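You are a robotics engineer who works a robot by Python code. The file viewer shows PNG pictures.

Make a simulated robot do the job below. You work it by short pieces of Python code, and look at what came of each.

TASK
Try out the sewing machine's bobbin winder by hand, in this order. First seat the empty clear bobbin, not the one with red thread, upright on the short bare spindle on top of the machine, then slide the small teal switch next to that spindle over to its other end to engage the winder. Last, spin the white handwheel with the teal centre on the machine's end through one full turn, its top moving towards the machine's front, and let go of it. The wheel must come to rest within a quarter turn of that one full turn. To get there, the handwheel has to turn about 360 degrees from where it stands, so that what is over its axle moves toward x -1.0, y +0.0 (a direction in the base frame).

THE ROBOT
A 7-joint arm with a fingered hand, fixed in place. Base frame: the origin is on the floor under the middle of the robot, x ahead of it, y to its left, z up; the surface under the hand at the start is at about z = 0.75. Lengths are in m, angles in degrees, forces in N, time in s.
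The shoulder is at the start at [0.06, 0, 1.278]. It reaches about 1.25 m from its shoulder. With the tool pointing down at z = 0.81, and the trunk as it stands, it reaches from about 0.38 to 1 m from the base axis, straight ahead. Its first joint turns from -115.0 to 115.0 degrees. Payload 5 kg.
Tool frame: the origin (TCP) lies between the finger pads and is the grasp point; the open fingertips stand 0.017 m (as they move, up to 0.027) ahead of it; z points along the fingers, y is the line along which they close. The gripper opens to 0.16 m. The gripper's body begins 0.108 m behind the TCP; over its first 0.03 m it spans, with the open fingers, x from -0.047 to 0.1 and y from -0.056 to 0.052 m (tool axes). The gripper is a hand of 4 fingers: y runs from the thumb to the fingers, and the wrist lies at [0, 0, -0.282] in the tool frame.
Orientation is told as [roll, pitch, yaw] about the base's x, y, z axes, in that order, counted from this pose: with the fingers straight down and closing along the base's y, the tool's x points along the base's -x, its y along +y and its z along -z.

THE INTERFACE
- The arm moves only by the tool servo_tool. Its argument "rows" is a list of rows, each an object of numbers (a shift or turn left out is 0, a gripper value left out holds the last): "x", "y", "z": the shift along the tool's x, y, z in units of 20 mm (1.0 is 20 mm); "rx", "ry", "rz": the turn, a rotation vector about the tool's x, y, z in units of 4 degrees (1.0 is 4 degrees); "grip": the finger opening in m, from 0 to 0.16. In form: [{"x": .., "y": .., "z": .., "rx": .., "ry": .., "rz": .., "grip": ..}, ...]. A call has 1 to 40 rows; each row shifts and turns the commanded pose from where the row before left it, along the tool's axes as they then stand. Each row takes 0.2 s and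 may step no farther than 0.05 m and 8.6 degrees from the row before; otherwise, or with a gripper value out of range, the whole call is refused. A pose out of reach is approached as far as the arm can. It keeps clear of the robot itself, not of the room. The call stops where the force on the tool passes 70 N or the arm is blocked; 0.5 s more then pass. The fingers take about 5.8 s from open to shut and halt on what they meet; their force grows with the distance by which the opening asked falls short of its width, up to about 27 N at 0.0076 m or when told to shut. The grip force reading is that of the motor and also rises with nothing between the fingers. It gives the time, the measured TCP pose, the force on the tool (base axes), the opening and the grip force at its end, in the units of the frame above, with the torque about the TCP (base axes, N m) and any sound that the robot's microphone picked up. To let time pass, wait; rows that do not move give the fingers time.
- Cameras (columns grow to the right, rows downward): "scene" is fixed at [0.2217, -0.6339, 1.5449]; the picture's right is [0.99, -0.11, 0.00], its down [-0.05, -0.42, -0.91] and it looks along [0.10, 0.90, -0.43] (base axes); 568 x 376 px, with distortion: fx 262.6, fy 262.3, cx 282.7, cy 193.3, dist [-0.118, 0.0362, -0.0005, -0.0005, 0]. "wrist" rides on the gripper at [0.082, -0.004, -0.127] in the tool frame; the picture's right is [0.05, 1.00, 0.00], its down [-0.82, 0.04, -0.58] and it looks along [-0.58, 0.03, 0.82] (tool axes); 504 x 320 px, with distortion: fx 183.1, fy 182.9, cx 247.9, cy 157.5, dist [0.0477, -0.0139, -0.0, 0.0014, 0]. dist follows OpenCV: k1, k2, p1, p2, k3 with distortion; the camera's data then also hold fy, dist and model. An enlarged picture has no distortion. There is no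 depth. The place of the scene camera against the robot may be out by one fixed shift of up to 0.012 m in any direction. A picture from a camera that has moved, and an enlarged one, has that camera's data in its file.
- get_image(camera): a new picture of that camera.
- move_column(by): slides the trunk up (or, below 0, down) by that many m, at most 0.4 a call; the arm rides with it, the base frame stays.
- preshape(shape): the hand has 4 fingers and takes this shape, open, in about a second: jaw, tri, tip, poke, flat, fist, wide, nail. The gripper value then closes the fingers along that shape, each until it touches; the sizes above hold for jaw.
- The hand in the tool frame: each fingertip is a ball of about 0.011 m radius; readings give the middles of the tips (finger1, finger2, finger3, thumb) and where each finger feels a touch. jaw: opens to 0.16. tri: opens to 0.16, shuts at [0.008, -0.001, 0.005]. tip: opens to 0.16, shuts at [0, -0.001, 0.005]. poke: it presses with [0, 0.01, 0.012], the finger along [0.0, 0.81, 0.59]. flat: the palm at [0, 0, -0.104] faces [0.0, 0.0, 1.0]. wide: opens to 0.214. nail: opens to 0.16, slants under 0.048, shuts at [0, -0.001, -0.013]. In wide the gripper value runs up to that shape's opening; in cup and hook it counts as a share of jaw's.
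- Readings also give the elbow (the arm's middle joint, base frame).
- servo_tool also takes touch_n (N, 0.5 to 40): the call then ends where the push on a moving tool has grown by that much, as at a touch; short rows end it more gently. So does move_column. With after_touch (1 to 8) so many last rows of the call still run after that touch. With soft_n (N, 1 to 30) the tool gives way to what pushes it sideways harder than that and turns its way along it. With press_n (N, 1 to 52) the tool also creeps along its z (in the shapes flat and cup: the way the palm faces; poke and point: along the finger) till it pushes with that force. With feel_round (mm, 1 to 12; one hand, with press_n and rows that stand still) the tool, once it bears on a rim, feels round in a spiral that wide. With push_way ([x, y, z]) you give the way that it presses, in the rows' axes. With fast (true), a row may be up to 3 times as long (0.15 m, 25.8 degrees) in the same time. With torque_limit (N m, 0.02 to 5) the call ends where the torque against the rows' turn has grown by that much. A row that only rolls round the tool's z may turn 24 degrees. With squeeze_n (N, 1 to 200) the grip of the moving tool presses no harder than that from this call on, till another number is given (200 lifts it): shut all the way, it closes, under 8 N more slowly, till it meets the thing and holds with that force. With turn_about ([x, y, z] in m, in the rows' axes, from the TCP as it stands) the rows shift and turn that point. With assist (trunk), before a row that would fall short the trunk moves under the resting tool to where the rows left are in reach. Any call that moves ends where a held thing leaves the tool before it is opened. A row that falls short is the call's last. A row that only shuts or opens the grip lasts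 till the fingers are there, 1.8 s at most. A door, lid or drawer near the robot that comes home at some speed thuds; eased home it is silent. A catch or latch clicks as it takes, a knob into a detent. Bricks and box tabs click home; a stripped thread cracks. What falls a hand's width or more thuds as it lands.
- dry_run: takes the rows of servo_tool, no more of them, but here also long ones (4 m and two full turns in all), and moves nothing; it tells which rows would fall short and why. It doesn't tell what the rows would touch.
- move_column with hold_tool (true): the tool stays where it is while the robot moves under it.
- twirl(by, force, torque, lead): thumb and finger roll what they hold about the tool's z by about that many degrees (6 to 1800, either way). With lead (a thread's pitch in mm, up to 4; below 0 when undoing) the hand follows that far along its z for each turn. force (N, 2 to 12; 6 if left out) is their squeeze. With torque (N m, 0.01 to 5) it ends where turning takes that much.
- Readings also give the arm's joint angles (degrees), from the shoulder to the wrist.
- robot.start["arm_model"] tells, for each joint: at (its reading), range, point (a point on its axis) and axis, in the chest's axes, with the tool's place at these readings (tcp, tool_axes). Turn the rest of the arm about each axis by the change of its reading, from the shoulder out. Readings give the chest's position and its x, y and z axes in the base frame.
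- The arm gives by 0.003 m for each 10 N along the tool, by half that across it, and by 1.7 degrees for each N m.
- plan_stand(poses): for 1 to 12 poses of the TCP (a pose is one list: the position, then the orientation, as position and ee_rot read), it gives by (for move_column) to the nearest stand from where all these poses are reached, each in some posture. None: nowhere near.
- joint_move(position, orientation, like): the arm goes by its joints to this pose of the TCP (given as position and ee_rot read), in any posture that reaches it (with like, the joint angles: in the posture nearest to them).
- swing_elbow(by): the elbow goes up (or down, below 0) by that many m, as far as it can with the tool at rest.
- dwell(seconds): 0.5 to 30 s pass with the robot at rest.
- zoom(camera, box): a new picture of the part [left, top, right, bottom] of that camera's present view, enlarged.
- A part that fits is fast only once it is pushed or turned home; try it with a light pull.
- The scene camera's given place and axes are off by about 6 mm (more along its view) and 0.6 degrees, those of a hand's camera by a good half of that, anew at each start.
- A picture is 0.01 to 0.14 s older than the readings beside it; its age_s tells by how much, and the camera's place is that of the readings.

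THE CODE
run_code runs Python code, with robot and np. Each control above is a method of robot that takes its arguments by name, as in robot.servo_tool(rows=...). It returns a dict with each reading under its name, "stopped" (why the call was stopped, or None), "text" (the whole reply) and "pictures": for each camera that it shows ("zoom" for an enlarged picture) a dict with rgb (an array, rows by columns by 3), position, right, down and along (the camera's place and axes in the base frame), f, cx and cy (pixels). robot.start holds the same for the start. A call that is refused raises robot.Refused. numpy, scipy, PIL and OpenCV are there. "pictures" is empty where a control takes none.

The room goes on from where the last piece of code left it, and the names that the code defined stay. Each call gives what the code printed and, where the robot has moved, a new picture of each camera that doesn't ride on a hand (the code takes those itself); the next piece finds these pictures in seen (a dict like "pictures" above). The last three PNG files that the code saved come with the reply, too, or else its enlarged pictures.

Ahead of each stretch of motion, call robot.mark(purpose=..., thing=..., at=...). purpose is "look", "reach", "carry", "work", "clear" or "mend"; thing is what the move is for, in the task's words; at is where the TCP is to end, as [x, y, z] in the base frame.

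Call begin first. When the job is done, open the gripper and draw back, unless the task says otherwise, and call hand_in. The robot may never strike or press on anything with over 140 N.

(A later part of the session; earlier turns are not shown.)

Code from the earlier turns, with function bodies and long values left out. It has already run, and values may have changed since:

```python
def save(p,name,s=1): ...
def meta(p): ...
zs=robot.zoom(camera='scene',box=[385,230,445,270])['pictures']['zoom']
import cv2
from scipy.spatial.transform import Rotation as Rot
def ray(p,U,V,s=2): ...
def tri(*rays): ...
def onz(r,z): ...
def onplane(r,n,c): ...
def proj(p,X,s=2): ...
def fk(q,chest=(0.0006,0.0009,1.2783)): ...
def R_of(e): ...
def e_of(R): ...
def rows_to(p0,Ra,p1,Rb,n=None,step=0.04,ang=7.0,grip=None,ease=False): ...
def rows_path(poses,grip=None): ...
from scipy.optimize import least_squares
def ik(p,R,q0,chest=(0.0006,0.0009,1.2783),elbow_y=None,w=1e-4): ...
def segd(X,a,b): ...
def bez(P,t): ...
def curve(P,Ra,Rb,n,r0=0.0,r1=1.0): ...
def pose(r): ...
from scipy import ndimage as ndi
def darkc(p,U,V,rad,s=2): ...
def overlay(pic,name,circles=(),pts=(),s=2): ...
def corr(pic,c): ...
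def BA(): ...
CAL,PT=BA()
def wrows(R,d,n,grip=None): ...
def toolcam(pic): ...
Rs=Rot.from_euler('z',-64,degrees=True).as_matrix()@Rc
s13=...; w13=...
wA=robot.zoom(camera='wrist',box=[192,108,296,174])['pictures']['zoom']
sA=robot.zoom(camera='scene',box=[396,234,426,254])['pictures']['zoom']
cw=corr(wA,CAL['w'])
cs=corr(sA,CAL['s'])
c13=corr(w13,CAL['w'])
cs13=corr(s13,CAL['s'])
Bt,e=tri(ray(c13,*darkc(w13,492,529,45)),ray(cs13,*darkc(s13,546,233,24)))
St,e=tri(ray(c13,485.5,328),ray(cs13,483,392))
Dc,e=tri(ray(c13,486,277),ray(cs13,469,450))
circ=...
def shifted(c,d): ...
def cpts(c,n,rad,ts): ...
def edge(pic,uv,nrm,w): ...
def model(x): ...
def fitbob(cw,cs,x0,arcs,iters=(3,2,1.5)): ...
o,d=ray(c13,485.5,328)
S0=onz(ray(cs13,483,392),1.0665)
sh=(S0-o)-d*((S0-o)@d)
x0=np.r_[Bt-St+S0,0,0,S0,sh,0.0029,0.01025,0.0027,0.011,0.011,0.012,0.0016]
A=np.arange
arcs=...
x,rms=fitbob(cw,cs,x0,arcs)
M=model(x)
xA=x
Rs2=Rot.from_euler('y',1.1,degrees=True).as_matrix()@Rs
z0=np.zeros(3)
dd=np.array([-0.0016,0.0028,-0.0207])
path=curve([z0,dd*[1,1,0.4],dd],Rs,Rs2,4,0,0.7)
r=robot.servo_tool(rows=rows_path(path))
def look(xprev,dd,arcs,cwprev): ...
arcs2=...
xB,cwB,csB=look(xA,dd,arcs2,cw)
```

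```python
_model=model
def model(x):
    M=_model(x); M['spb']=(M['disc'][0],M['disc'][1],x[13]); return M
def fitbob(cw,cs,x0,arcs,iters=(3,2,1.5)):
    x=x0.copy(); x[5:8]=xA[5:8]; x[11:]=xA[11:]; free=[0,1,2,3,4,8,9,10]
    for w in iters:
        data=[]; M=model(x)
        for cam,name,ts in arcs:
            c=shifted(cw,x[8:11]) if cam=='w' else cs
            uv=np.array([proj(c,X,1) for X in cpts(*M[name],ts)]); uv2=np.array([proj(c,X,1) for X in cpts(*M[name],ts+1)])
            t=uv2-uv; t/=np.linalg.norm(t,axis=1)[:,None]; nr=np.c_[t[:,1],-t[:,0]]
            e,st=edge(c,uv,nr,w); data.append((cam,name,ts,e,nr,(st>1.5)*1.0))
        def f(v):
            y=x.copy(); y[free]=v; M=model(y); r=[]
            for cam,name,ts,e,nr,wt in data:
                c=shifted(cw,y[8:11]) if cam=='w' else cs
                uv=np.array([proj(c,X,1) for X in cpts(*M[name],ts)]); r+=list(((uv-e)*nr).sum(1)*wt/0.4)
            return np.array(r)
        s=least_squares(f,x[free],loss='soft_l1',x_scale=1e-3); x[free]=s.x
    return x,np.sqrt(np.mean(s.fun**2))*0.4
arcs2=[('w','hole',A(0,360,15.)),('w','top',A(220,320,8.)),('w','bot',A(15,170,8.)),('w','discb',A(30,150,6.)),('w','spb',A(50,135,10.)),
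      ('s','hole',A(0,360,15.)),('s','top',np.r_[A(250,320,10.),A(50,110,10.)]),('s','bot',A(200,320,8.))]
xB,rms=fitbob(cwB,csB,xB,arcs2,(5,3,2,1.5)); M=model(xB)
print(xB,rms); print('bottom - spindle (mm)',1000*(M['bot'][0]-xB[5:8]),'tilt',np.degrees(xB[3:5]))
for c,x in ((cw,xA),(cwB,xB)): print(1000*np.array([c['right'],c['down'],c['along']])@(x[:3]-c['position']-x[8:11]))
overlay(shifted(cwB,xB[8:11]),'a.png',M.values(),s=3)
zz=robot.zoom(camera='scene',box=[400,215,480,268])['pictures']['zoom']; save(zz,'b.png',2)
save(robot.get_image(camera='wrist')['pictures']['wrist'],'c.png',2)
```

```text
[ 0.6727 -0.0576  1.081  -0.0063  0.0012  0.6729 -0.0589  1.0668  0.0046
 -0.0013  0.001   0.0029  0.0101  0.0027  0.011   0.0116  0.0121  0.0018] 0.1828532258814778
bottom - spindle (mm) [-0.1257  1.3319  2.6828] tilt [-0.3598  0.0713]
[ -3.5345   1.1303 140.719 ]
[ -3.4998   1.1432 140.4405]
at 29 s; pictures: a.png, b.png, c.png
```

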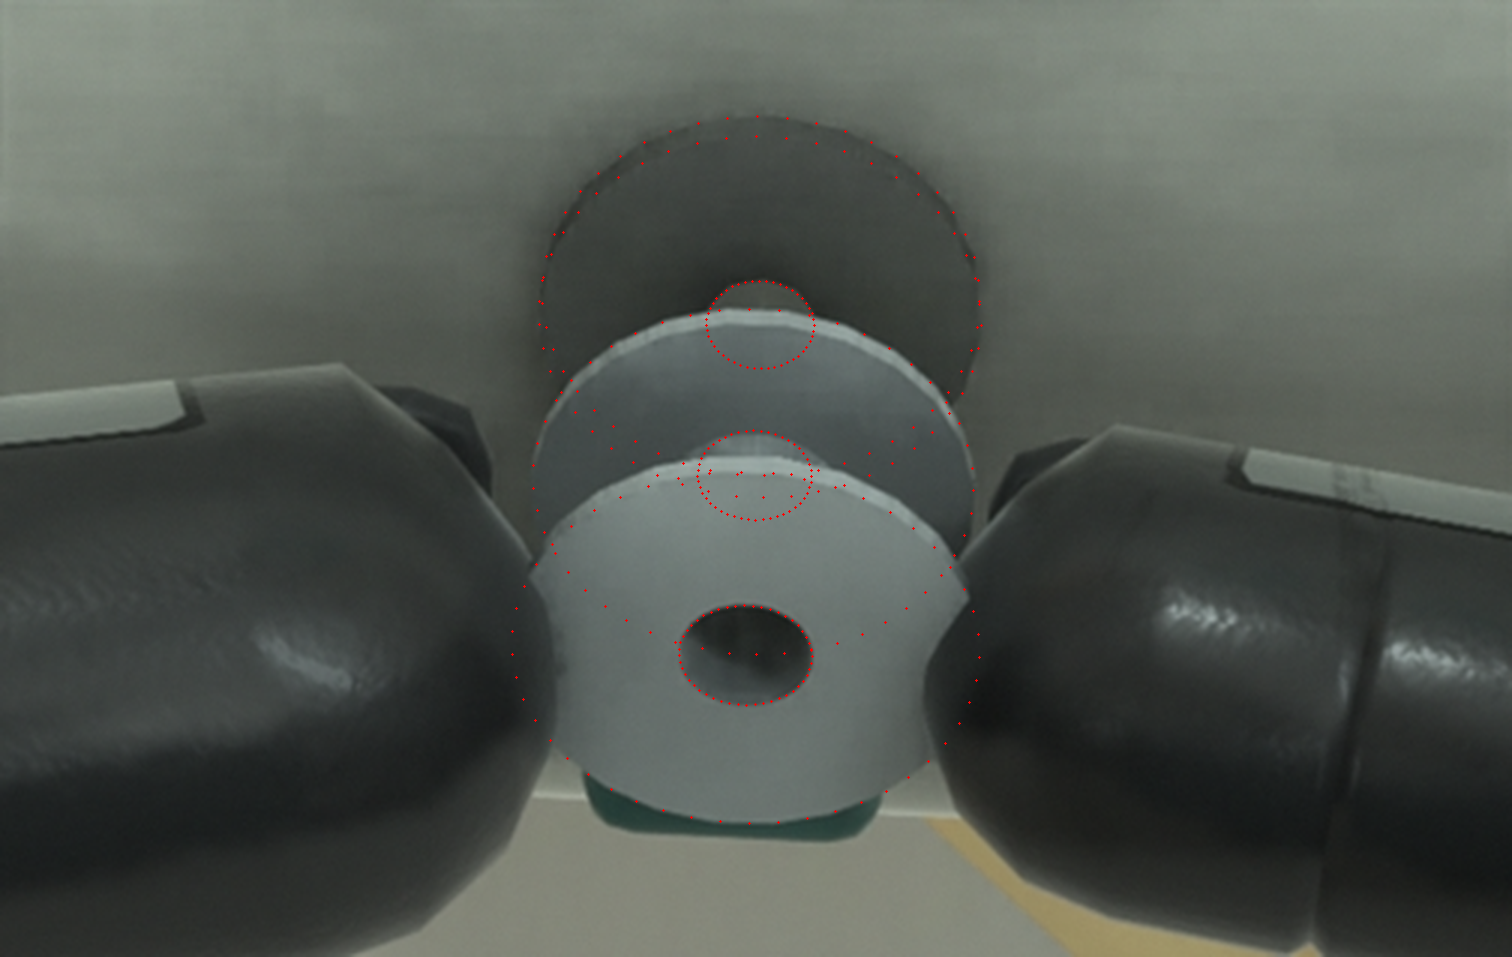

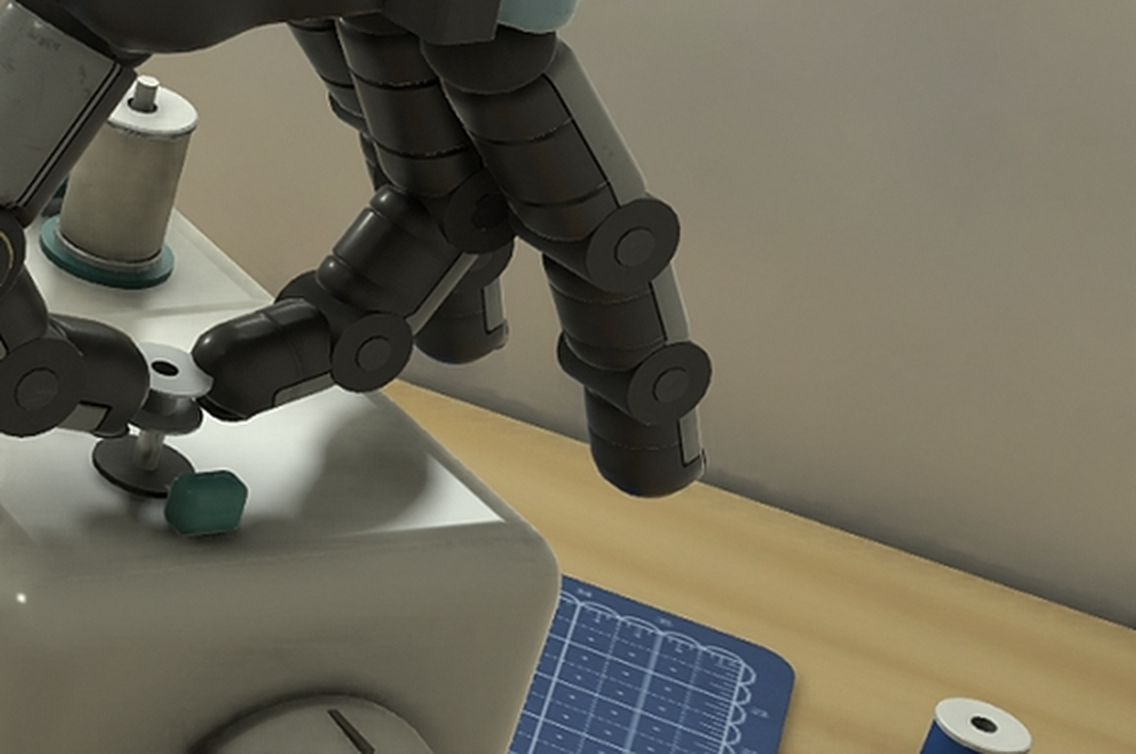

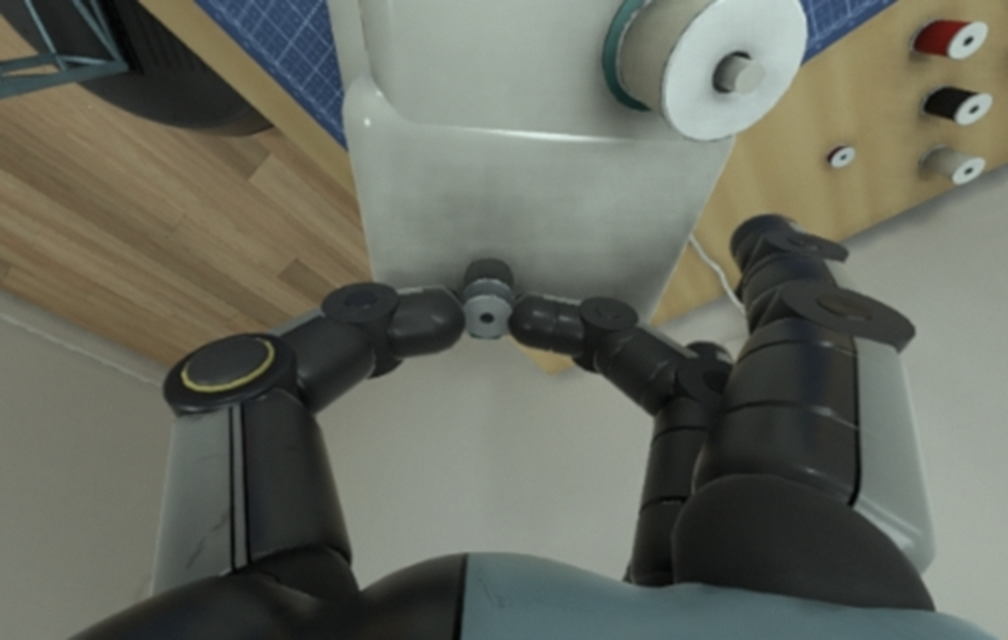

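```python
dd=np.array([0.0001,-0.0012,-0.0017])
r=robot.servo_tool(rows=wrows(Rs2,dd,2)); print(r['text']); r15=r
arcs3=[a for a in arcs2 if a[1]!='spb']
xC,cwC,csC=look(xB,dd,arcs3,cwB)
```

```text
t: 29.8
position: [0.6735, -0.0591, 1.0674]
ee_rot: [0.1, -6.0, -86.6]
contact_force: [-0.4, 0.1, 0.4]
wrist_torque: [-0.02, -0.02, 0.04]
finger_gap: 0.0159
gripper_force: 4.8
shape: nail
fingertips: [[0.0303, 0.0995, 0.0022], [-0.0005, 0.0174, -0.0124], [-0.0303, 0.0999, 0.0015], [0.0003, -0.0222, -0.0139]]
touch: [-, [0.0009, 0.0081, -0.0118], -, [0.0001, -0.0113, -0.0132]]
joint angles: [-8.0, 31.7, -13.7, 110.8, 2.2, 37.4, -8.8]
elbow: [0.3549, 0.0311, 1.68]
joints allow a turn about the tool's z of: [230.0, -220.0]
trunk travel left (down, up): [-0.633, 0.357]
chest position: [0.0007, 0.0008, 1.2783]
chest axes: [[1.0, 0.0, -0.0001], [0.0, 1.0, 0.0], [0.0001, 0.0, 1.0]]
[ 0.6737 -0.059   1.0796 -0.0028  0.0003  0.6729 -0.0589  1.0668  0.0032
 -0.0017  0.      0.0029  0.0101  0.0027  0.011   0.0116  0.0121  0.0018] 0.24848329385668758
bottom - spindle (mm) [ 0.8523 -0.0279  1.2949] top [ 0.8205 -0.0247 12.874 ] tilt [-0.1576  0.0158]
at 30 s; pictures: scene, a.png, b.png
```

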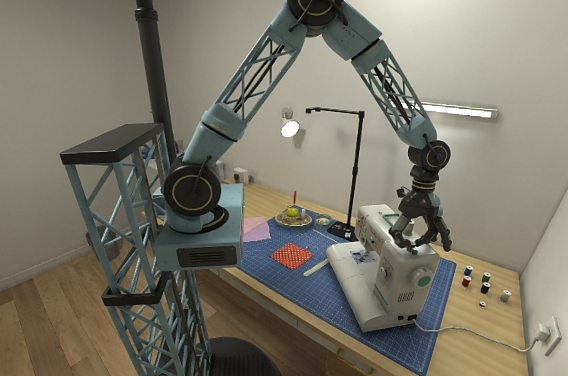

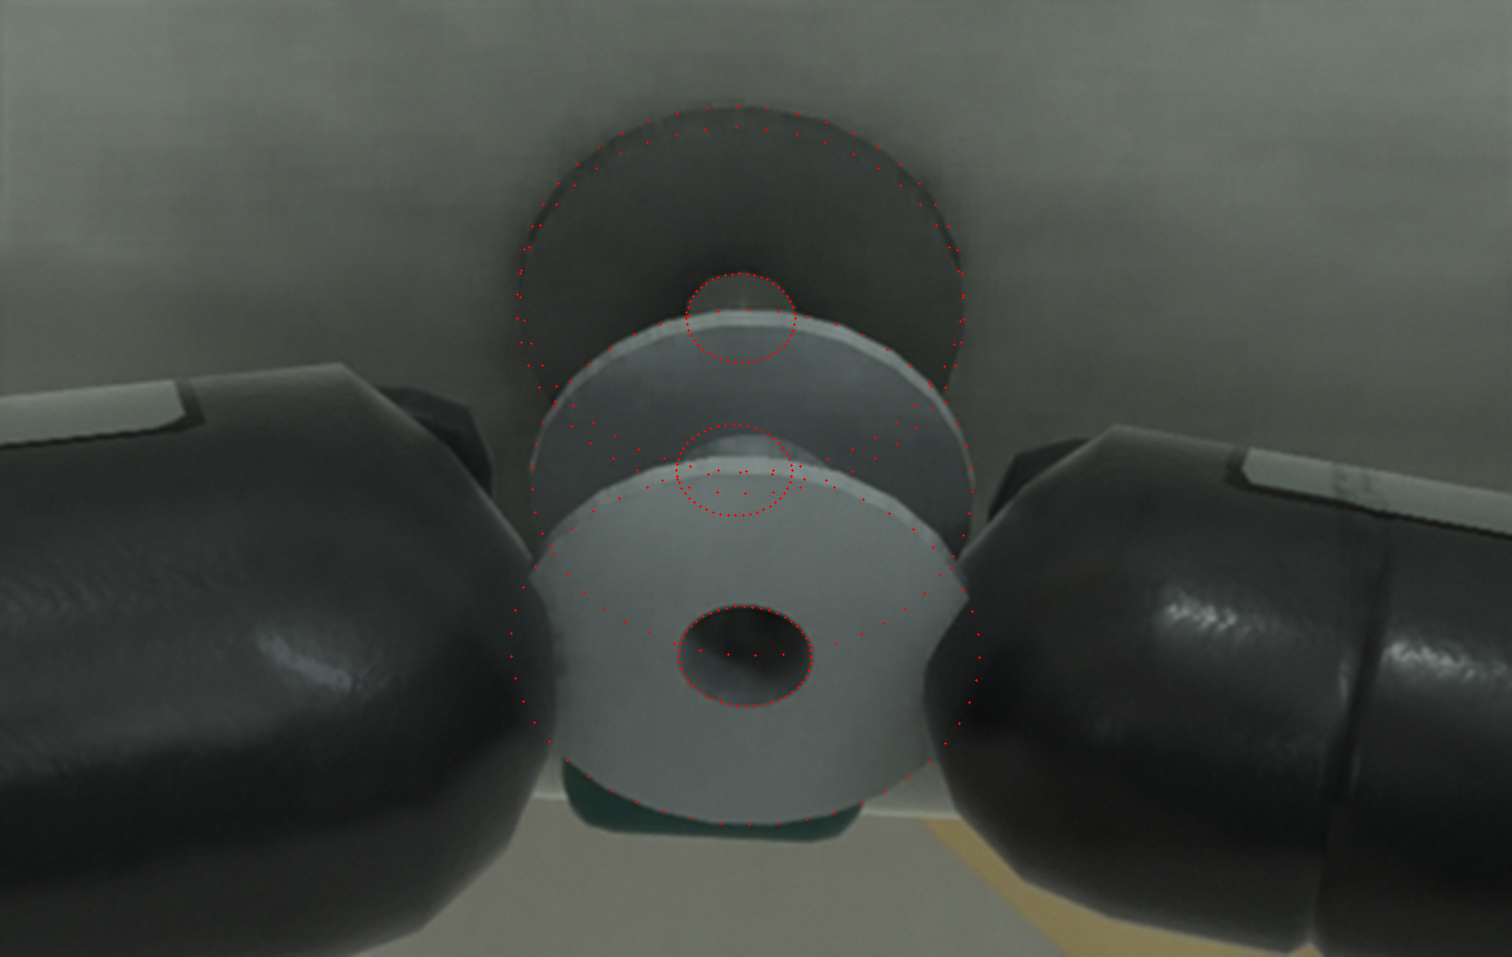

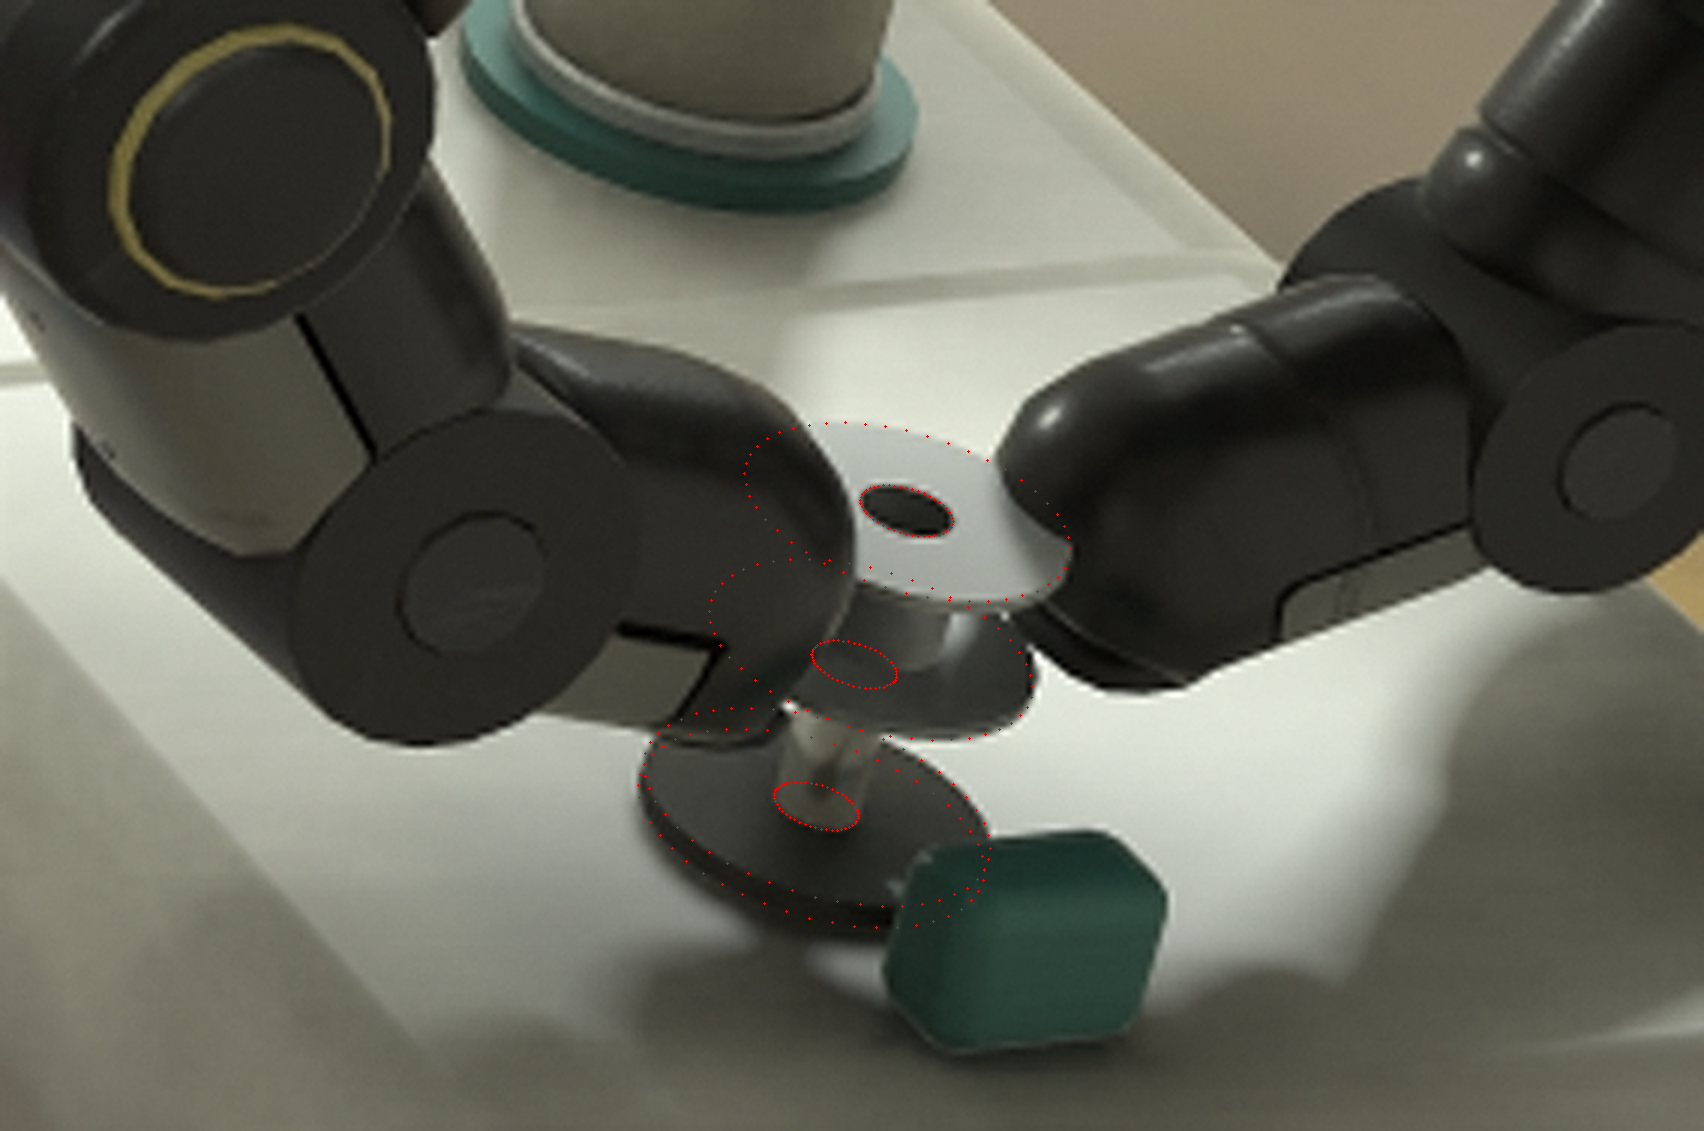

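```python
dd=np.array([-0.0008,0.0,-0.0011])
r=robot.servo_tool(rows=wrows(Rs2,dd,2)); print(r['text']); r16=r
xD,cwD,csD=look(xC,dd,arcs3,cwC)
```

```text
t: 30.4
position: [0.6724, -0.0606, 1.0652]
ee_rot: [0.1, -6.0, -86.6]
contact_force: [0.3, -0.1, -0.5]
wrist_torque: [0.03, 0.0, -0.02]
finger_gap: 0.0159
gripper_force: 5.1
shape: nail
fingertips: [[0.0303, 0.0995, 0.0022], [-0.0005, 0.0174, -0.0124], [-0.0303, 0.0999, 0.0015], [0.0003, -0.0222, -0.0139]]
touch: [-, [0.0014, 0.0085, -0.0119], -, [0.0002, -0.0119, -0.0119]]
joint angles: [-8.0, 31.8, -13.7, 111.0, 2.2, 37.2, -8.8]
elbow: [0.3549, 0.0311, 1.68]
joints allow a turn about the tool's z of: [230.0, -220.0]
trunk travel left (down, up): [-0.633, 0.357]
chest position: [0.0006, 0.0009, 1.2783]
chest axes: [[1.0, 0.0, -0.0001], [0.0, 1.0, -0.0001], [0.0001, 0.0001, 1.0]]
[ 0.6727 -0.0589  1.078  -0.0084 -0.0015  0.6729 -0.0589  1.0668  0.0038
 -0.0016  0.0007  0.0029  0.0101  0.0027  0.011   0.0116  0.0121  0.0018] 0.19926120799673752
bottom - spindle (mm) [-0.1211  0.0118 -0.2996] top [-0.2178 -0.0058 11.2791] tilt [-0.4786 -0.0871]
at 30 s; pictures: scene, a.png, b.png
```

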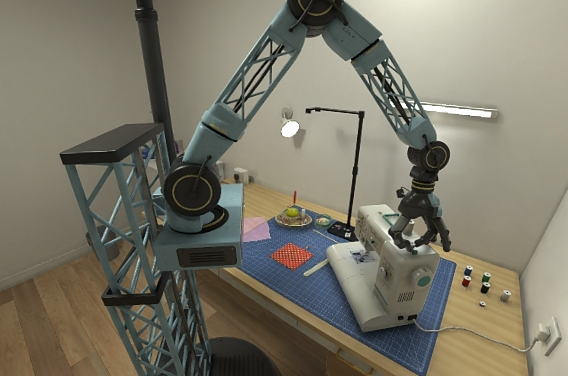

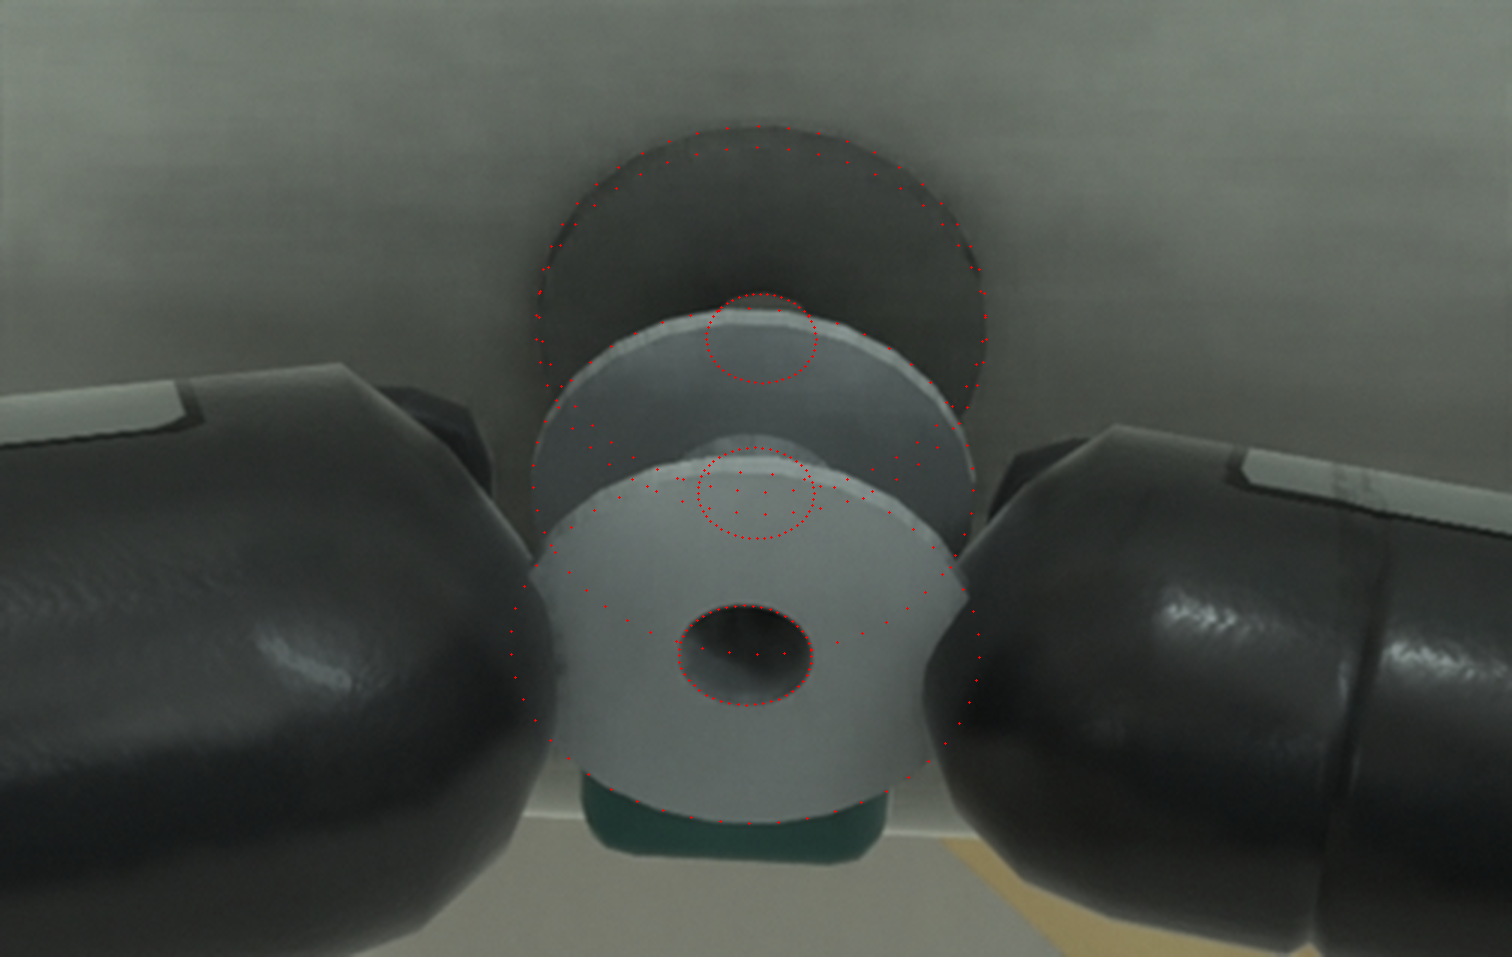

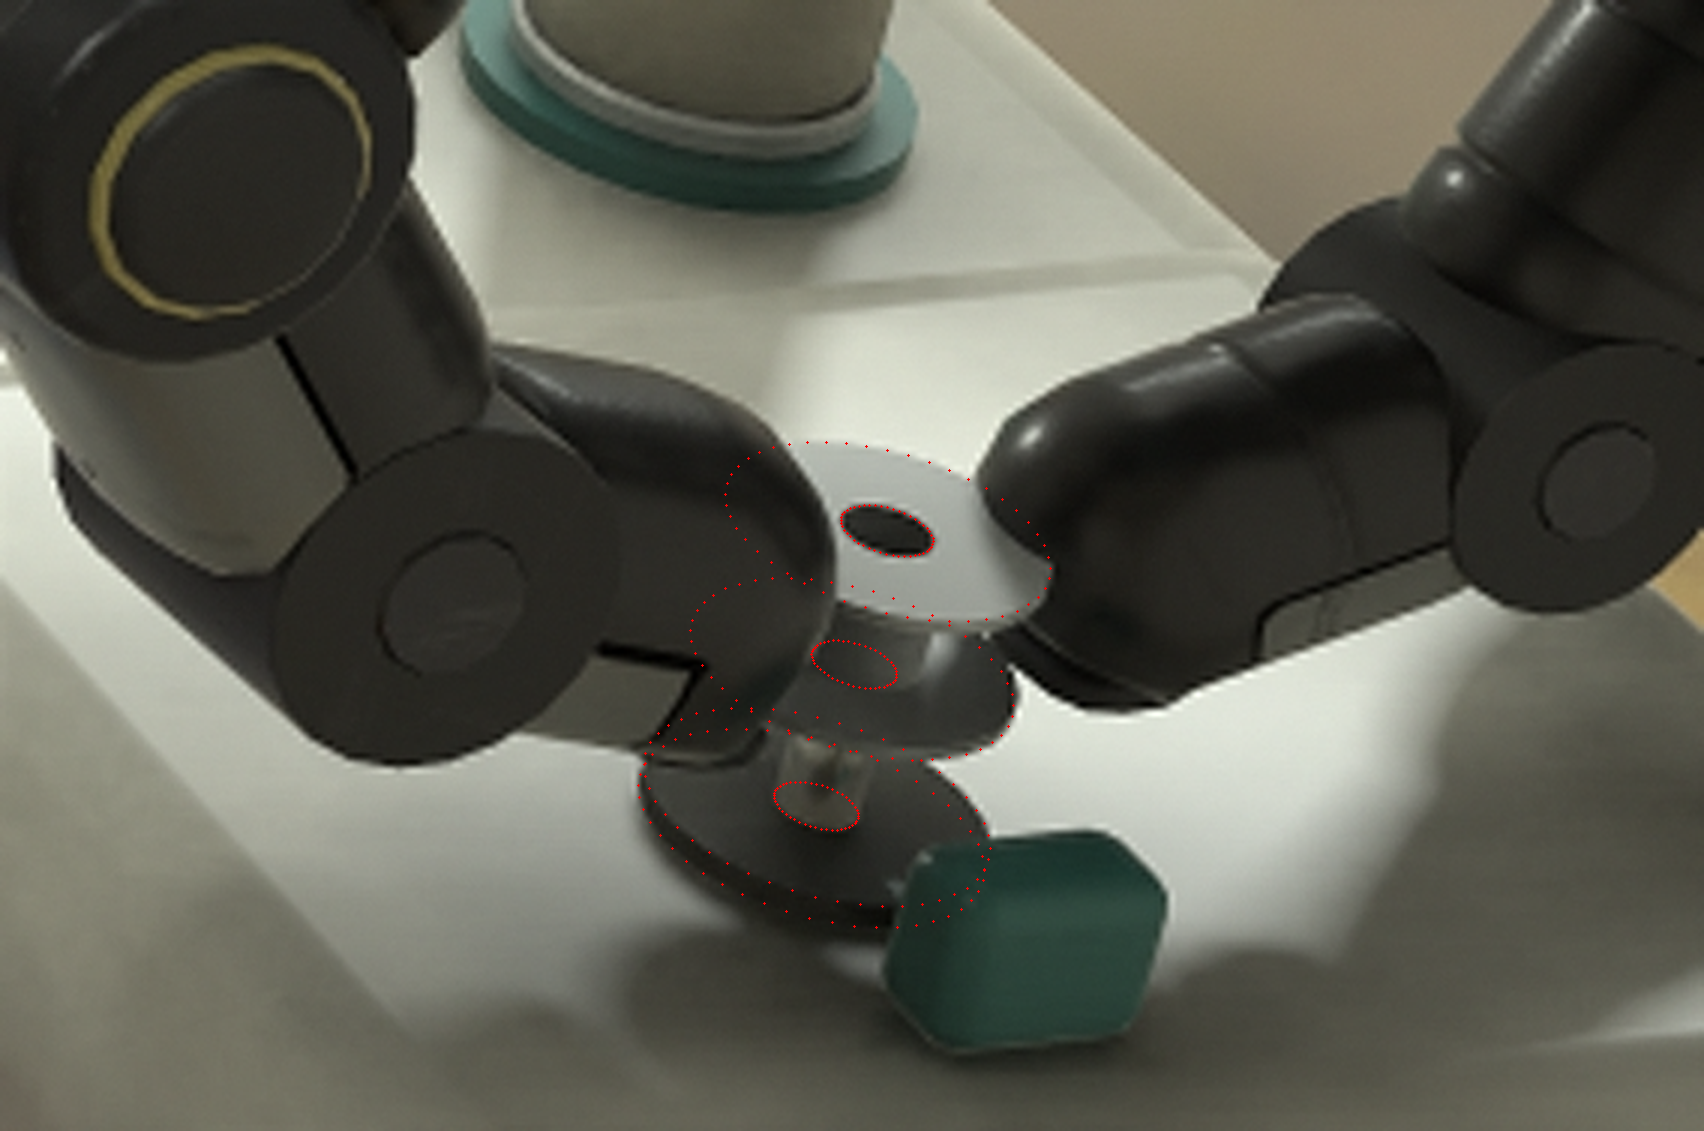

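```python
rows=wrows(Rs2,[0,0,-0.002],2)+wrows(Rs2,[0,0,-0.008],4)+wrows(Rs2,[0,0,-0.0033],3)
r=robot.servo_tool(rows=rows,touch_n=3.0); print(r['text']); r17=r
wE=robot.zoom(camera='wrist',box=[202,132,286,186])['pictures']['zoom']; save(wE,'a.png',2)
sE=robot.zoom(camera='scene',box=[396,234,426,254])['pictures']['zoom']
S=xA[5:8].copy(); seat=S-[0,0,xA[16]]+[0,0,xA[15]]
overlay(corr(sE,CAL['s']),'b.png',[(seat,[0,0,1],0.0101),(seat,[0,0,1],0.0029)],s=3)
```

```text
t: 32.6
position: [0.6747, -0.06, 1.0543]
ee_rot: [0.2, -6.0, -86.6]
contact_force: [0.3, 1.2, 1.9]
wrist_torque: [-0.01, 0.01, -0.04]
finger_gap: 0.0159
gripper_force: 4.8
shape: nail
fingertips: [[0.0303, 0.0995, 0.0022], [-0.0005, 0.0174, -0.0124], [-0.0303, 0.0999, 0.0015], [0.0003, -0.0222, -0.0139]]
touch: [-, [0.0014, 0.0081, -0.0115], -, [-0.0003, -0.012, -0.0128]]
joint angles: [-7.7, 32.9, -13.5, 111.2, 2.4, 36.0, -8.9]
elbow: [0.3666, 0.0309, 1.6747]
joints allow a turn about the tool's z of: [230.0, -220.0]
trunk travel left (down, up): [-0.633, 0.357]
chest position: [0.0005, 0.001, 1.2783]
chest axes: [[1.0, 0.0, 0.0], [0.0, 1.0, -0.0002], [0.0, 0.0002, 1.0]]
at 33 s; pictures: scene, a.png, b.png
```

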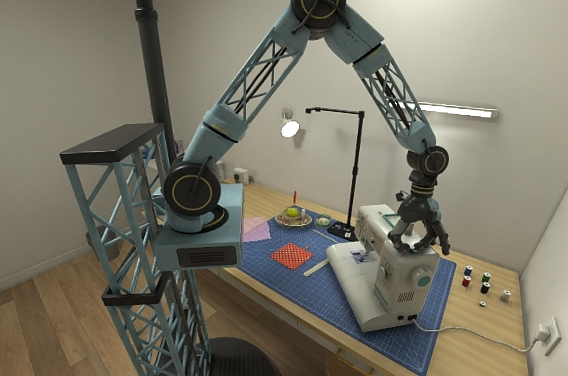

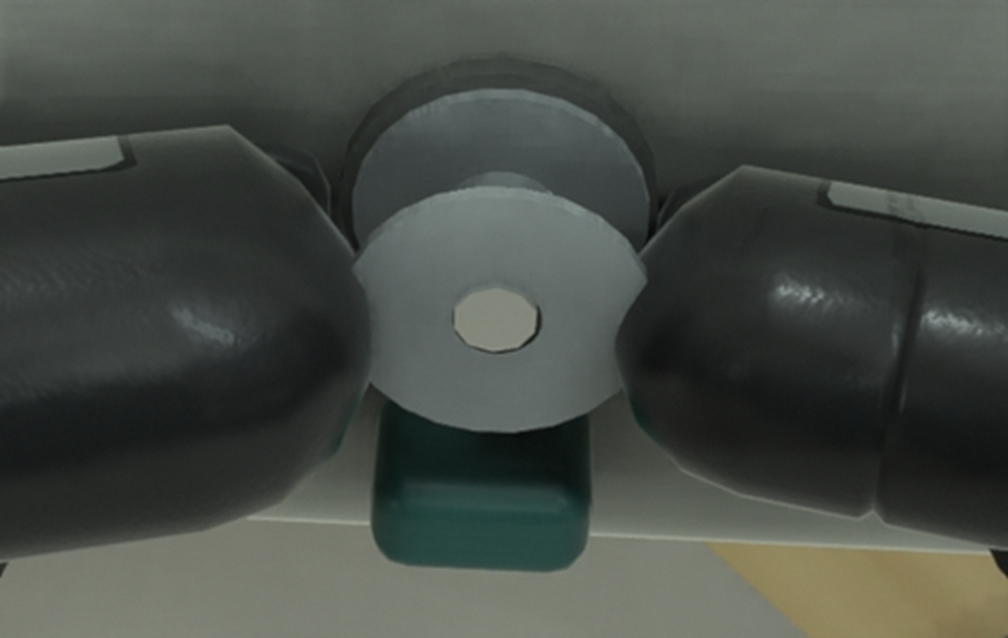

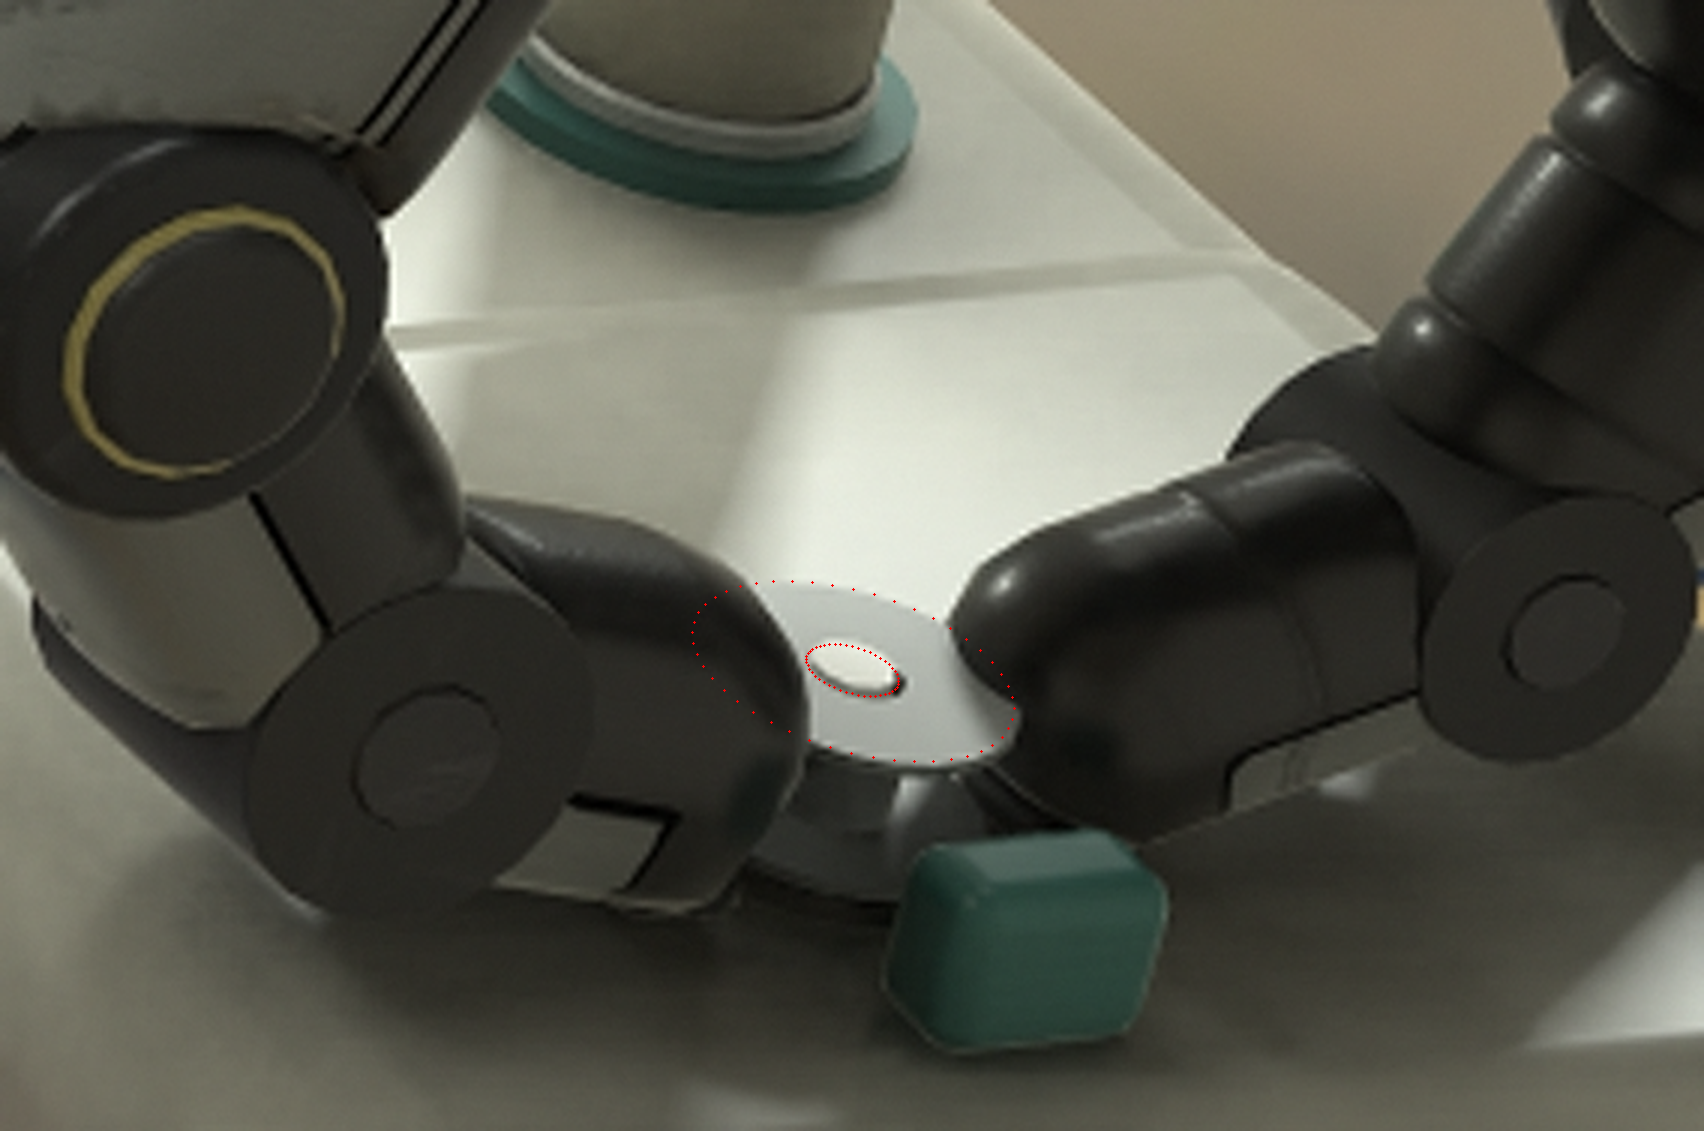

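```python
cE=corr(wE,CAL['w']); csE=corr(sE,CAL['s'])
# place the hand camera from the held bobbin
Bd=np.array([cwD['right'],cwD['down'],cwD['along']]); rel=Bd@(xD[:3]-cwD['position']-xD[8:11])
Be=np.array([cE['right'],cE['down'],cE['along']]); shE=seat+[0.0001,0,-0.0001]-Be.T@rel-cE['position']; cE=shifted(cE,shE); print(shE)
ZT=S[2]-0.0121-0.002
czs=corr(zs,CAL['s'])
TF=[onz(ray(czs,*q),ZT) for q in [(66,197),(634,148),(958,437),(345,497)]]; print(TF)
print([np.degrees(np.arctan2(*(b-a)[1::-1])) for a,b in ((TF[0],TF[1]),(TF[3],TF[2]),(TF[3],TF[0]),(TF[2],TF[1]))])
a,b=onz(ray(cE,255,518),ZT),onz(ray(cE,985,553),ZT); print(a,b,np.degrees(np.arctan2(*(b-a)[1::-1])))
yaw=np.radians(2.5); ex=np.array([np.cos(yaw),np.sin(yaw),0]); ey=np.array([-np.sin(yaw),np.cos(yaw),0]); ez=np.array([0,0,1.])
def boxsil(c,cen,h,rr,s):
    P=[]
    dirs=np.random.RandomState(0).randn(400,3); dirs/=np.linalg.norm(dirs,axis=1)[:,None]
    for d in dirs:
        l=np.sign(d)*(np.array(h)-rr)+d*rr; P.append(proj(c,cen+l[0]*ex+l[1]*ey+l[2]*ez,s))
    return cv2.convexHull(np.array(P,np.float32))
obsS=[(883,968),(893,920),(912,862),(935,843),(1000,836),(1090,829),(1140,852),(1168,900),(1152,965),(1137,1020),(1100,1041),(960,1051),(915,1022)]
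obsW=[(380,412),(375,470),(371,520),(385,555),(420,567),(540,571),(578,560),(591,520),(590,430)]
def f(v):
    cen=S*[1,1,0]+v[0]*ex+v[1]*ey+v[2]*ez
    H1=boxsil(csE,cen,v[3:6],v[6],3); H2=boxsil(cE,cen,v[3:6],v[6],2)
    return [cv2.pointPolygonTest(H1,q,True) for q in obsS]+[cv2.pointPolygonTest(H2,q,True) for q in obsW]
s=least_squares(f,[0.0001,-0.0205,1.06,0.008,0.005,0.007,0.003],diff_step=None,jac=lambda v:np.array([(np.array(f(v+e))-np.array(f(v-e)))/1e-4 for e in np.eye(7)*5e-5]).T)
print(s.x,s.fun.round(1),ZT)
```

```text
[ 0.0039 -0.0012  0.0011]
[array([ 0.6283, -0.0043,  1.0527]), array([ 0.7407, -0.0007,  1.0527]), array([ 0.7458, -0.085 ,  1.0527]), array([ 0.6344, -0.0888,  1.0527])]
[np.float64(1.8172137536564996), np.float64(1.9510881880120747), np.float64(94.153864610995), np.float64(93.46688217162607)]
[ 0.6567 -0.0941  1.0527] [ 0.7155 -0.0914  1.0527] 2.67484383879462
[ 0.0002 -0.0213  1.0598  0.008   0.0046  0.0068  0.0031] [ 1.7 -0.9  0.5 -1.2 -0.3  0.7 -5.6 -1.4  0.4 -1.9 -3.6  0.9  3.5 -1.9
 -0.9 -1.8  0.9  1.5  3.1  2.3  1.7  3.3] 1.0526620742209196
at 33 s; pictures: none, as the robot has not moved
```

```python
p=np.array([0.6742,-0.06,1.054])
robot.mark(purpose='clear',thing='empty clear bobbin',at=[float(v) for v in p])
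r=robot.servo_tool(rows=[{'grip':0.031}]); print(r['text'])
robot.mark(purpose='reach',thing='small teal switch',at=[float(v) for v in p-0.0215*ey])
r=robot.servo_tool(rows=rows_to(z0,Rs2,-0.0215*ey+[0,0,0.0003],Rs2,n=3,ease=True)); print(r['text']); r18=r
wF=robot.zoom(camera='wrist',box=[185,110,305,186])['pictures']['zoom']; save(wF,'a.png',2)
sF=robot.zoom(camera='scene',box=[396,234,426,254])['pictures']['zoom']; save(sF,'b.png',2)
```

```text
t: 34.2
position: [0.6731, -0.0609, 1.0532]
ee_rot: [0.2, -6.0, -86.6]
contact_force: [0.4, 0.4, 0.6]
mean force: [0.11, 0.34, 0.64]
wrist_torque: [0.03, 0.0, -0.01]
finger_gap: 0.0315
gripper_force: 0.0
shape: nail
fingertips: [[0.0298, 0.1239, -0.0152], [-0.0006, 0.0258, -0.0122], [-0.0302, 0.1239, -0.0136], [0.0001, -0.0286, -0.0139]]
joint angles: [-7.7, 32.9, -13.5, 111.2, 2.4, 35.8, -8.9]
elbow: [0.3642, 0.0316, 1.6752]
joints allow a turn about the tool's z of: [230.0, -220.0]
trunk travel left (down, up): [-0.633, 0.357]
chest position: [0.0006, 0.0009, 1.2783]
chest axes: [[1.0, 0.0, -0.0001], [0.0, 1.0, -0.0001], [0.0001, 0.0001, 1.0]]
t: 35.2
position: [0.6737, -0.0838, 1.0532]
ee_rot: [0.0, -5.7, -86.5]
contact_force: [-0.1, -0.3, -0.1]
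wrist_torque: [0.02, 0.02, -0.02]
finger_gap: 0.0322
gripper_force: 0.0
shape: nail
fingertips: [[0.0298, 0.125, -0.0155], [-0.0006, 0.0258, -0.0122], [-0.03, 0.1252, -0.0145], [0.0001, -0.0286, -0.0139]]
joint angles: [-5.5, 32.9, -13.3, 111.0, 2.4, 35.9, -11.0]
elbow: [0.3677, 0.0218, 1.6731]
joints allow a turn about the tool's z of: [230.0, -220.0]
trunk travel left (down, up): [-0.633, 0.357]
chest position: [0.0007, 0.0006, 1.2783]
chest axes: [[1.0, 0.0001, -0.0001], [-0.0001, 1.0, 0.0001], [0.0001, -0.0001, 1.0]]
at 35 s; pictures: scene, a.png, b.png
```

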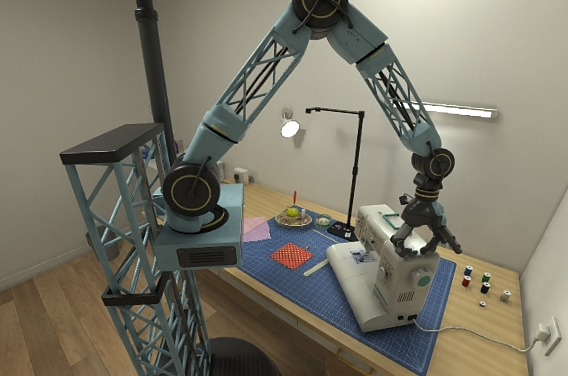

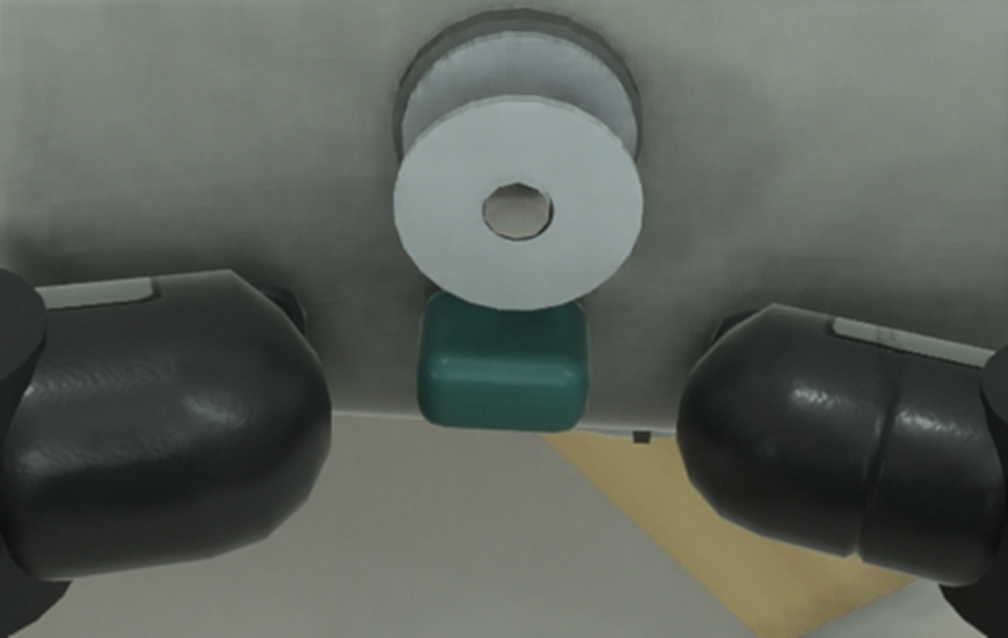

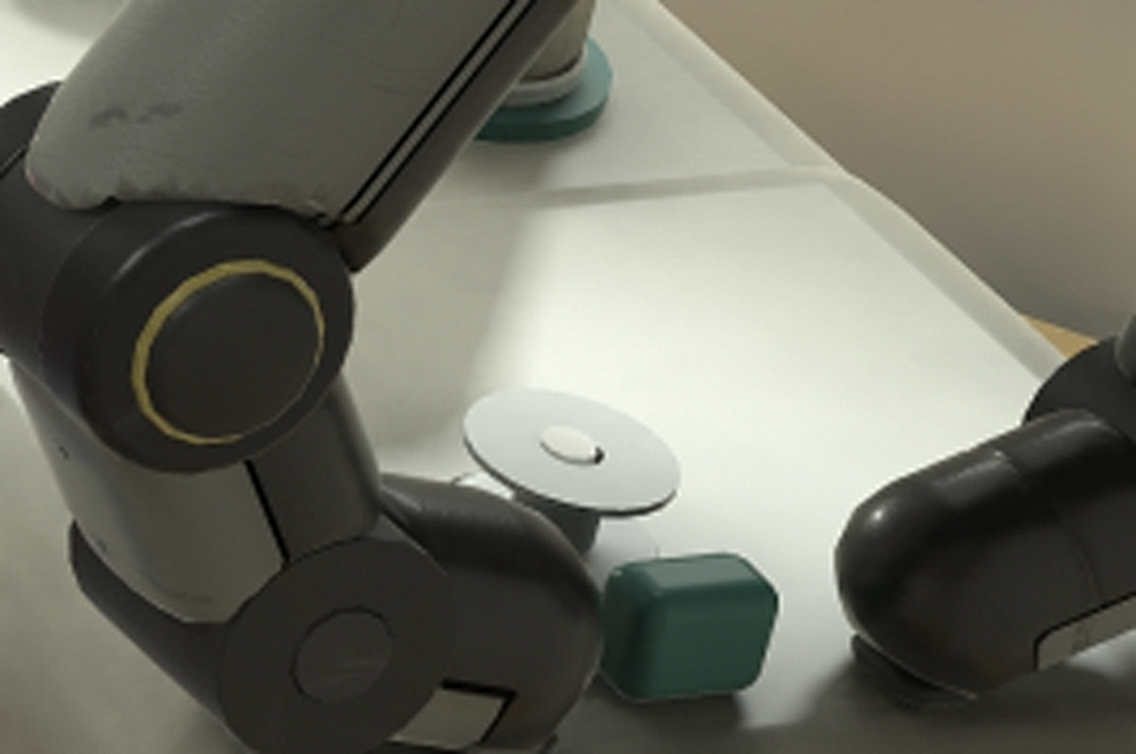

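```python
r=robot.servo_tool(rows=wrows(Rs2,0.001*ey,1,grip=0.0)+[{'grip':0.0}],squeeze_n=10); print(r['text']); r19=r
wG=robot.zoom(camera='wrist',box=[185,110,305,186])['pictures']['zoom']; save(wG,'a.png',2)
robot.mark(purpose='work',thing='small teal switch',at=[float(v) for v in np.array(r['position'])+0.006*ey])
r=robot.servo_tool(rows=wrows(Rs2,0.008*ey,8),touch_n=5); print(r['text']); r20=r
wH=robot.zoom(camera='wrist',box=[185,110,305,186])['pictures']['zoom']; save(wH,'b.png',2)
sH=robot.zoom(camera='scene',box=[396,234,426,254])['pictures']['zoom']; save(sH,'c.png',2)
```

```text
t: 36.0
position: [0.6725, -0.0807, 1.0523]
ee_rot: [0.0, -5.9, -86.5]
contact_force: [0.1, -0.1, 0.1]
wrist_torque: [0.02, -0.01, 0.0]
finger_gap: 0.0181
gripper_force: 0.1
shape: nail
fingertips: [[0.0298, 0.125, -0.0155], [0.0002, 0.017, -0.0123], [-0.03, 0.1252, -0.0145], [-0.0007, -0.023, -0.014]]
joint angles: [-5.7, 33.0, -13.4, 110.9, 2.4, 35.9, -10.8]
elbow: [0.3648, 0.0209, 1.6732]
joints allow a turn about the tool's z of: [230.0, -220.0]
trunk travel left (down, up): [-0.633, 0.357]
chest position: [0.0006, 0.0009, 1.2783]
chest axes: [[1.0, 0.0, -0.0001], [0.0, 1.0, 0.0], [0.0001, 0.0, 1.0]]
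t: 38.1
position: [0.6743, -0.0754, 1.0521]
ee_rot: [0.2, -5.9, -86.6]
contact_force: [2.2, -2.5, 0.5]
wrist_torque: [0.03, -0.06, -0.04]
finger_gap: 0.0105
gripper_force: 10.1
shape: nail
fingertips: [[0.0301, 0.0981, 0.0031], [-0.0001, 0.014, -0.0119], [-0.0303, 0.0951, 0.0037], [0.0002, -0.0201, -0.0141]]
touch: [[0.0315, 0.086, -0.0027], [0.0001, 0.0062, -0.0121], [-0.0295, 0.0851, 0.0034], [0.0, -0.0099, -0.0141]]
joint angles: [-6.4, 32.9, -13.4, 111.1, 2.4, 35.8, -10.1]
elbow: [0.3638, 0.024, 1.6757]
joints allow a turn about the tool's z of: [230.0, -220.0]
trunk travel left (down, up): [-0.633, 0.357]
chest position: [0.0008, 0.0005, 1.2783]
chest axes: [[1.0, -0.0003, -0.0003], [0.0003, 1.0, 0.0002], [0.0003, -0.0002, 1.0]]
heard: click
at 38 s; pictures: scene, a.png, b.png, c.png
```

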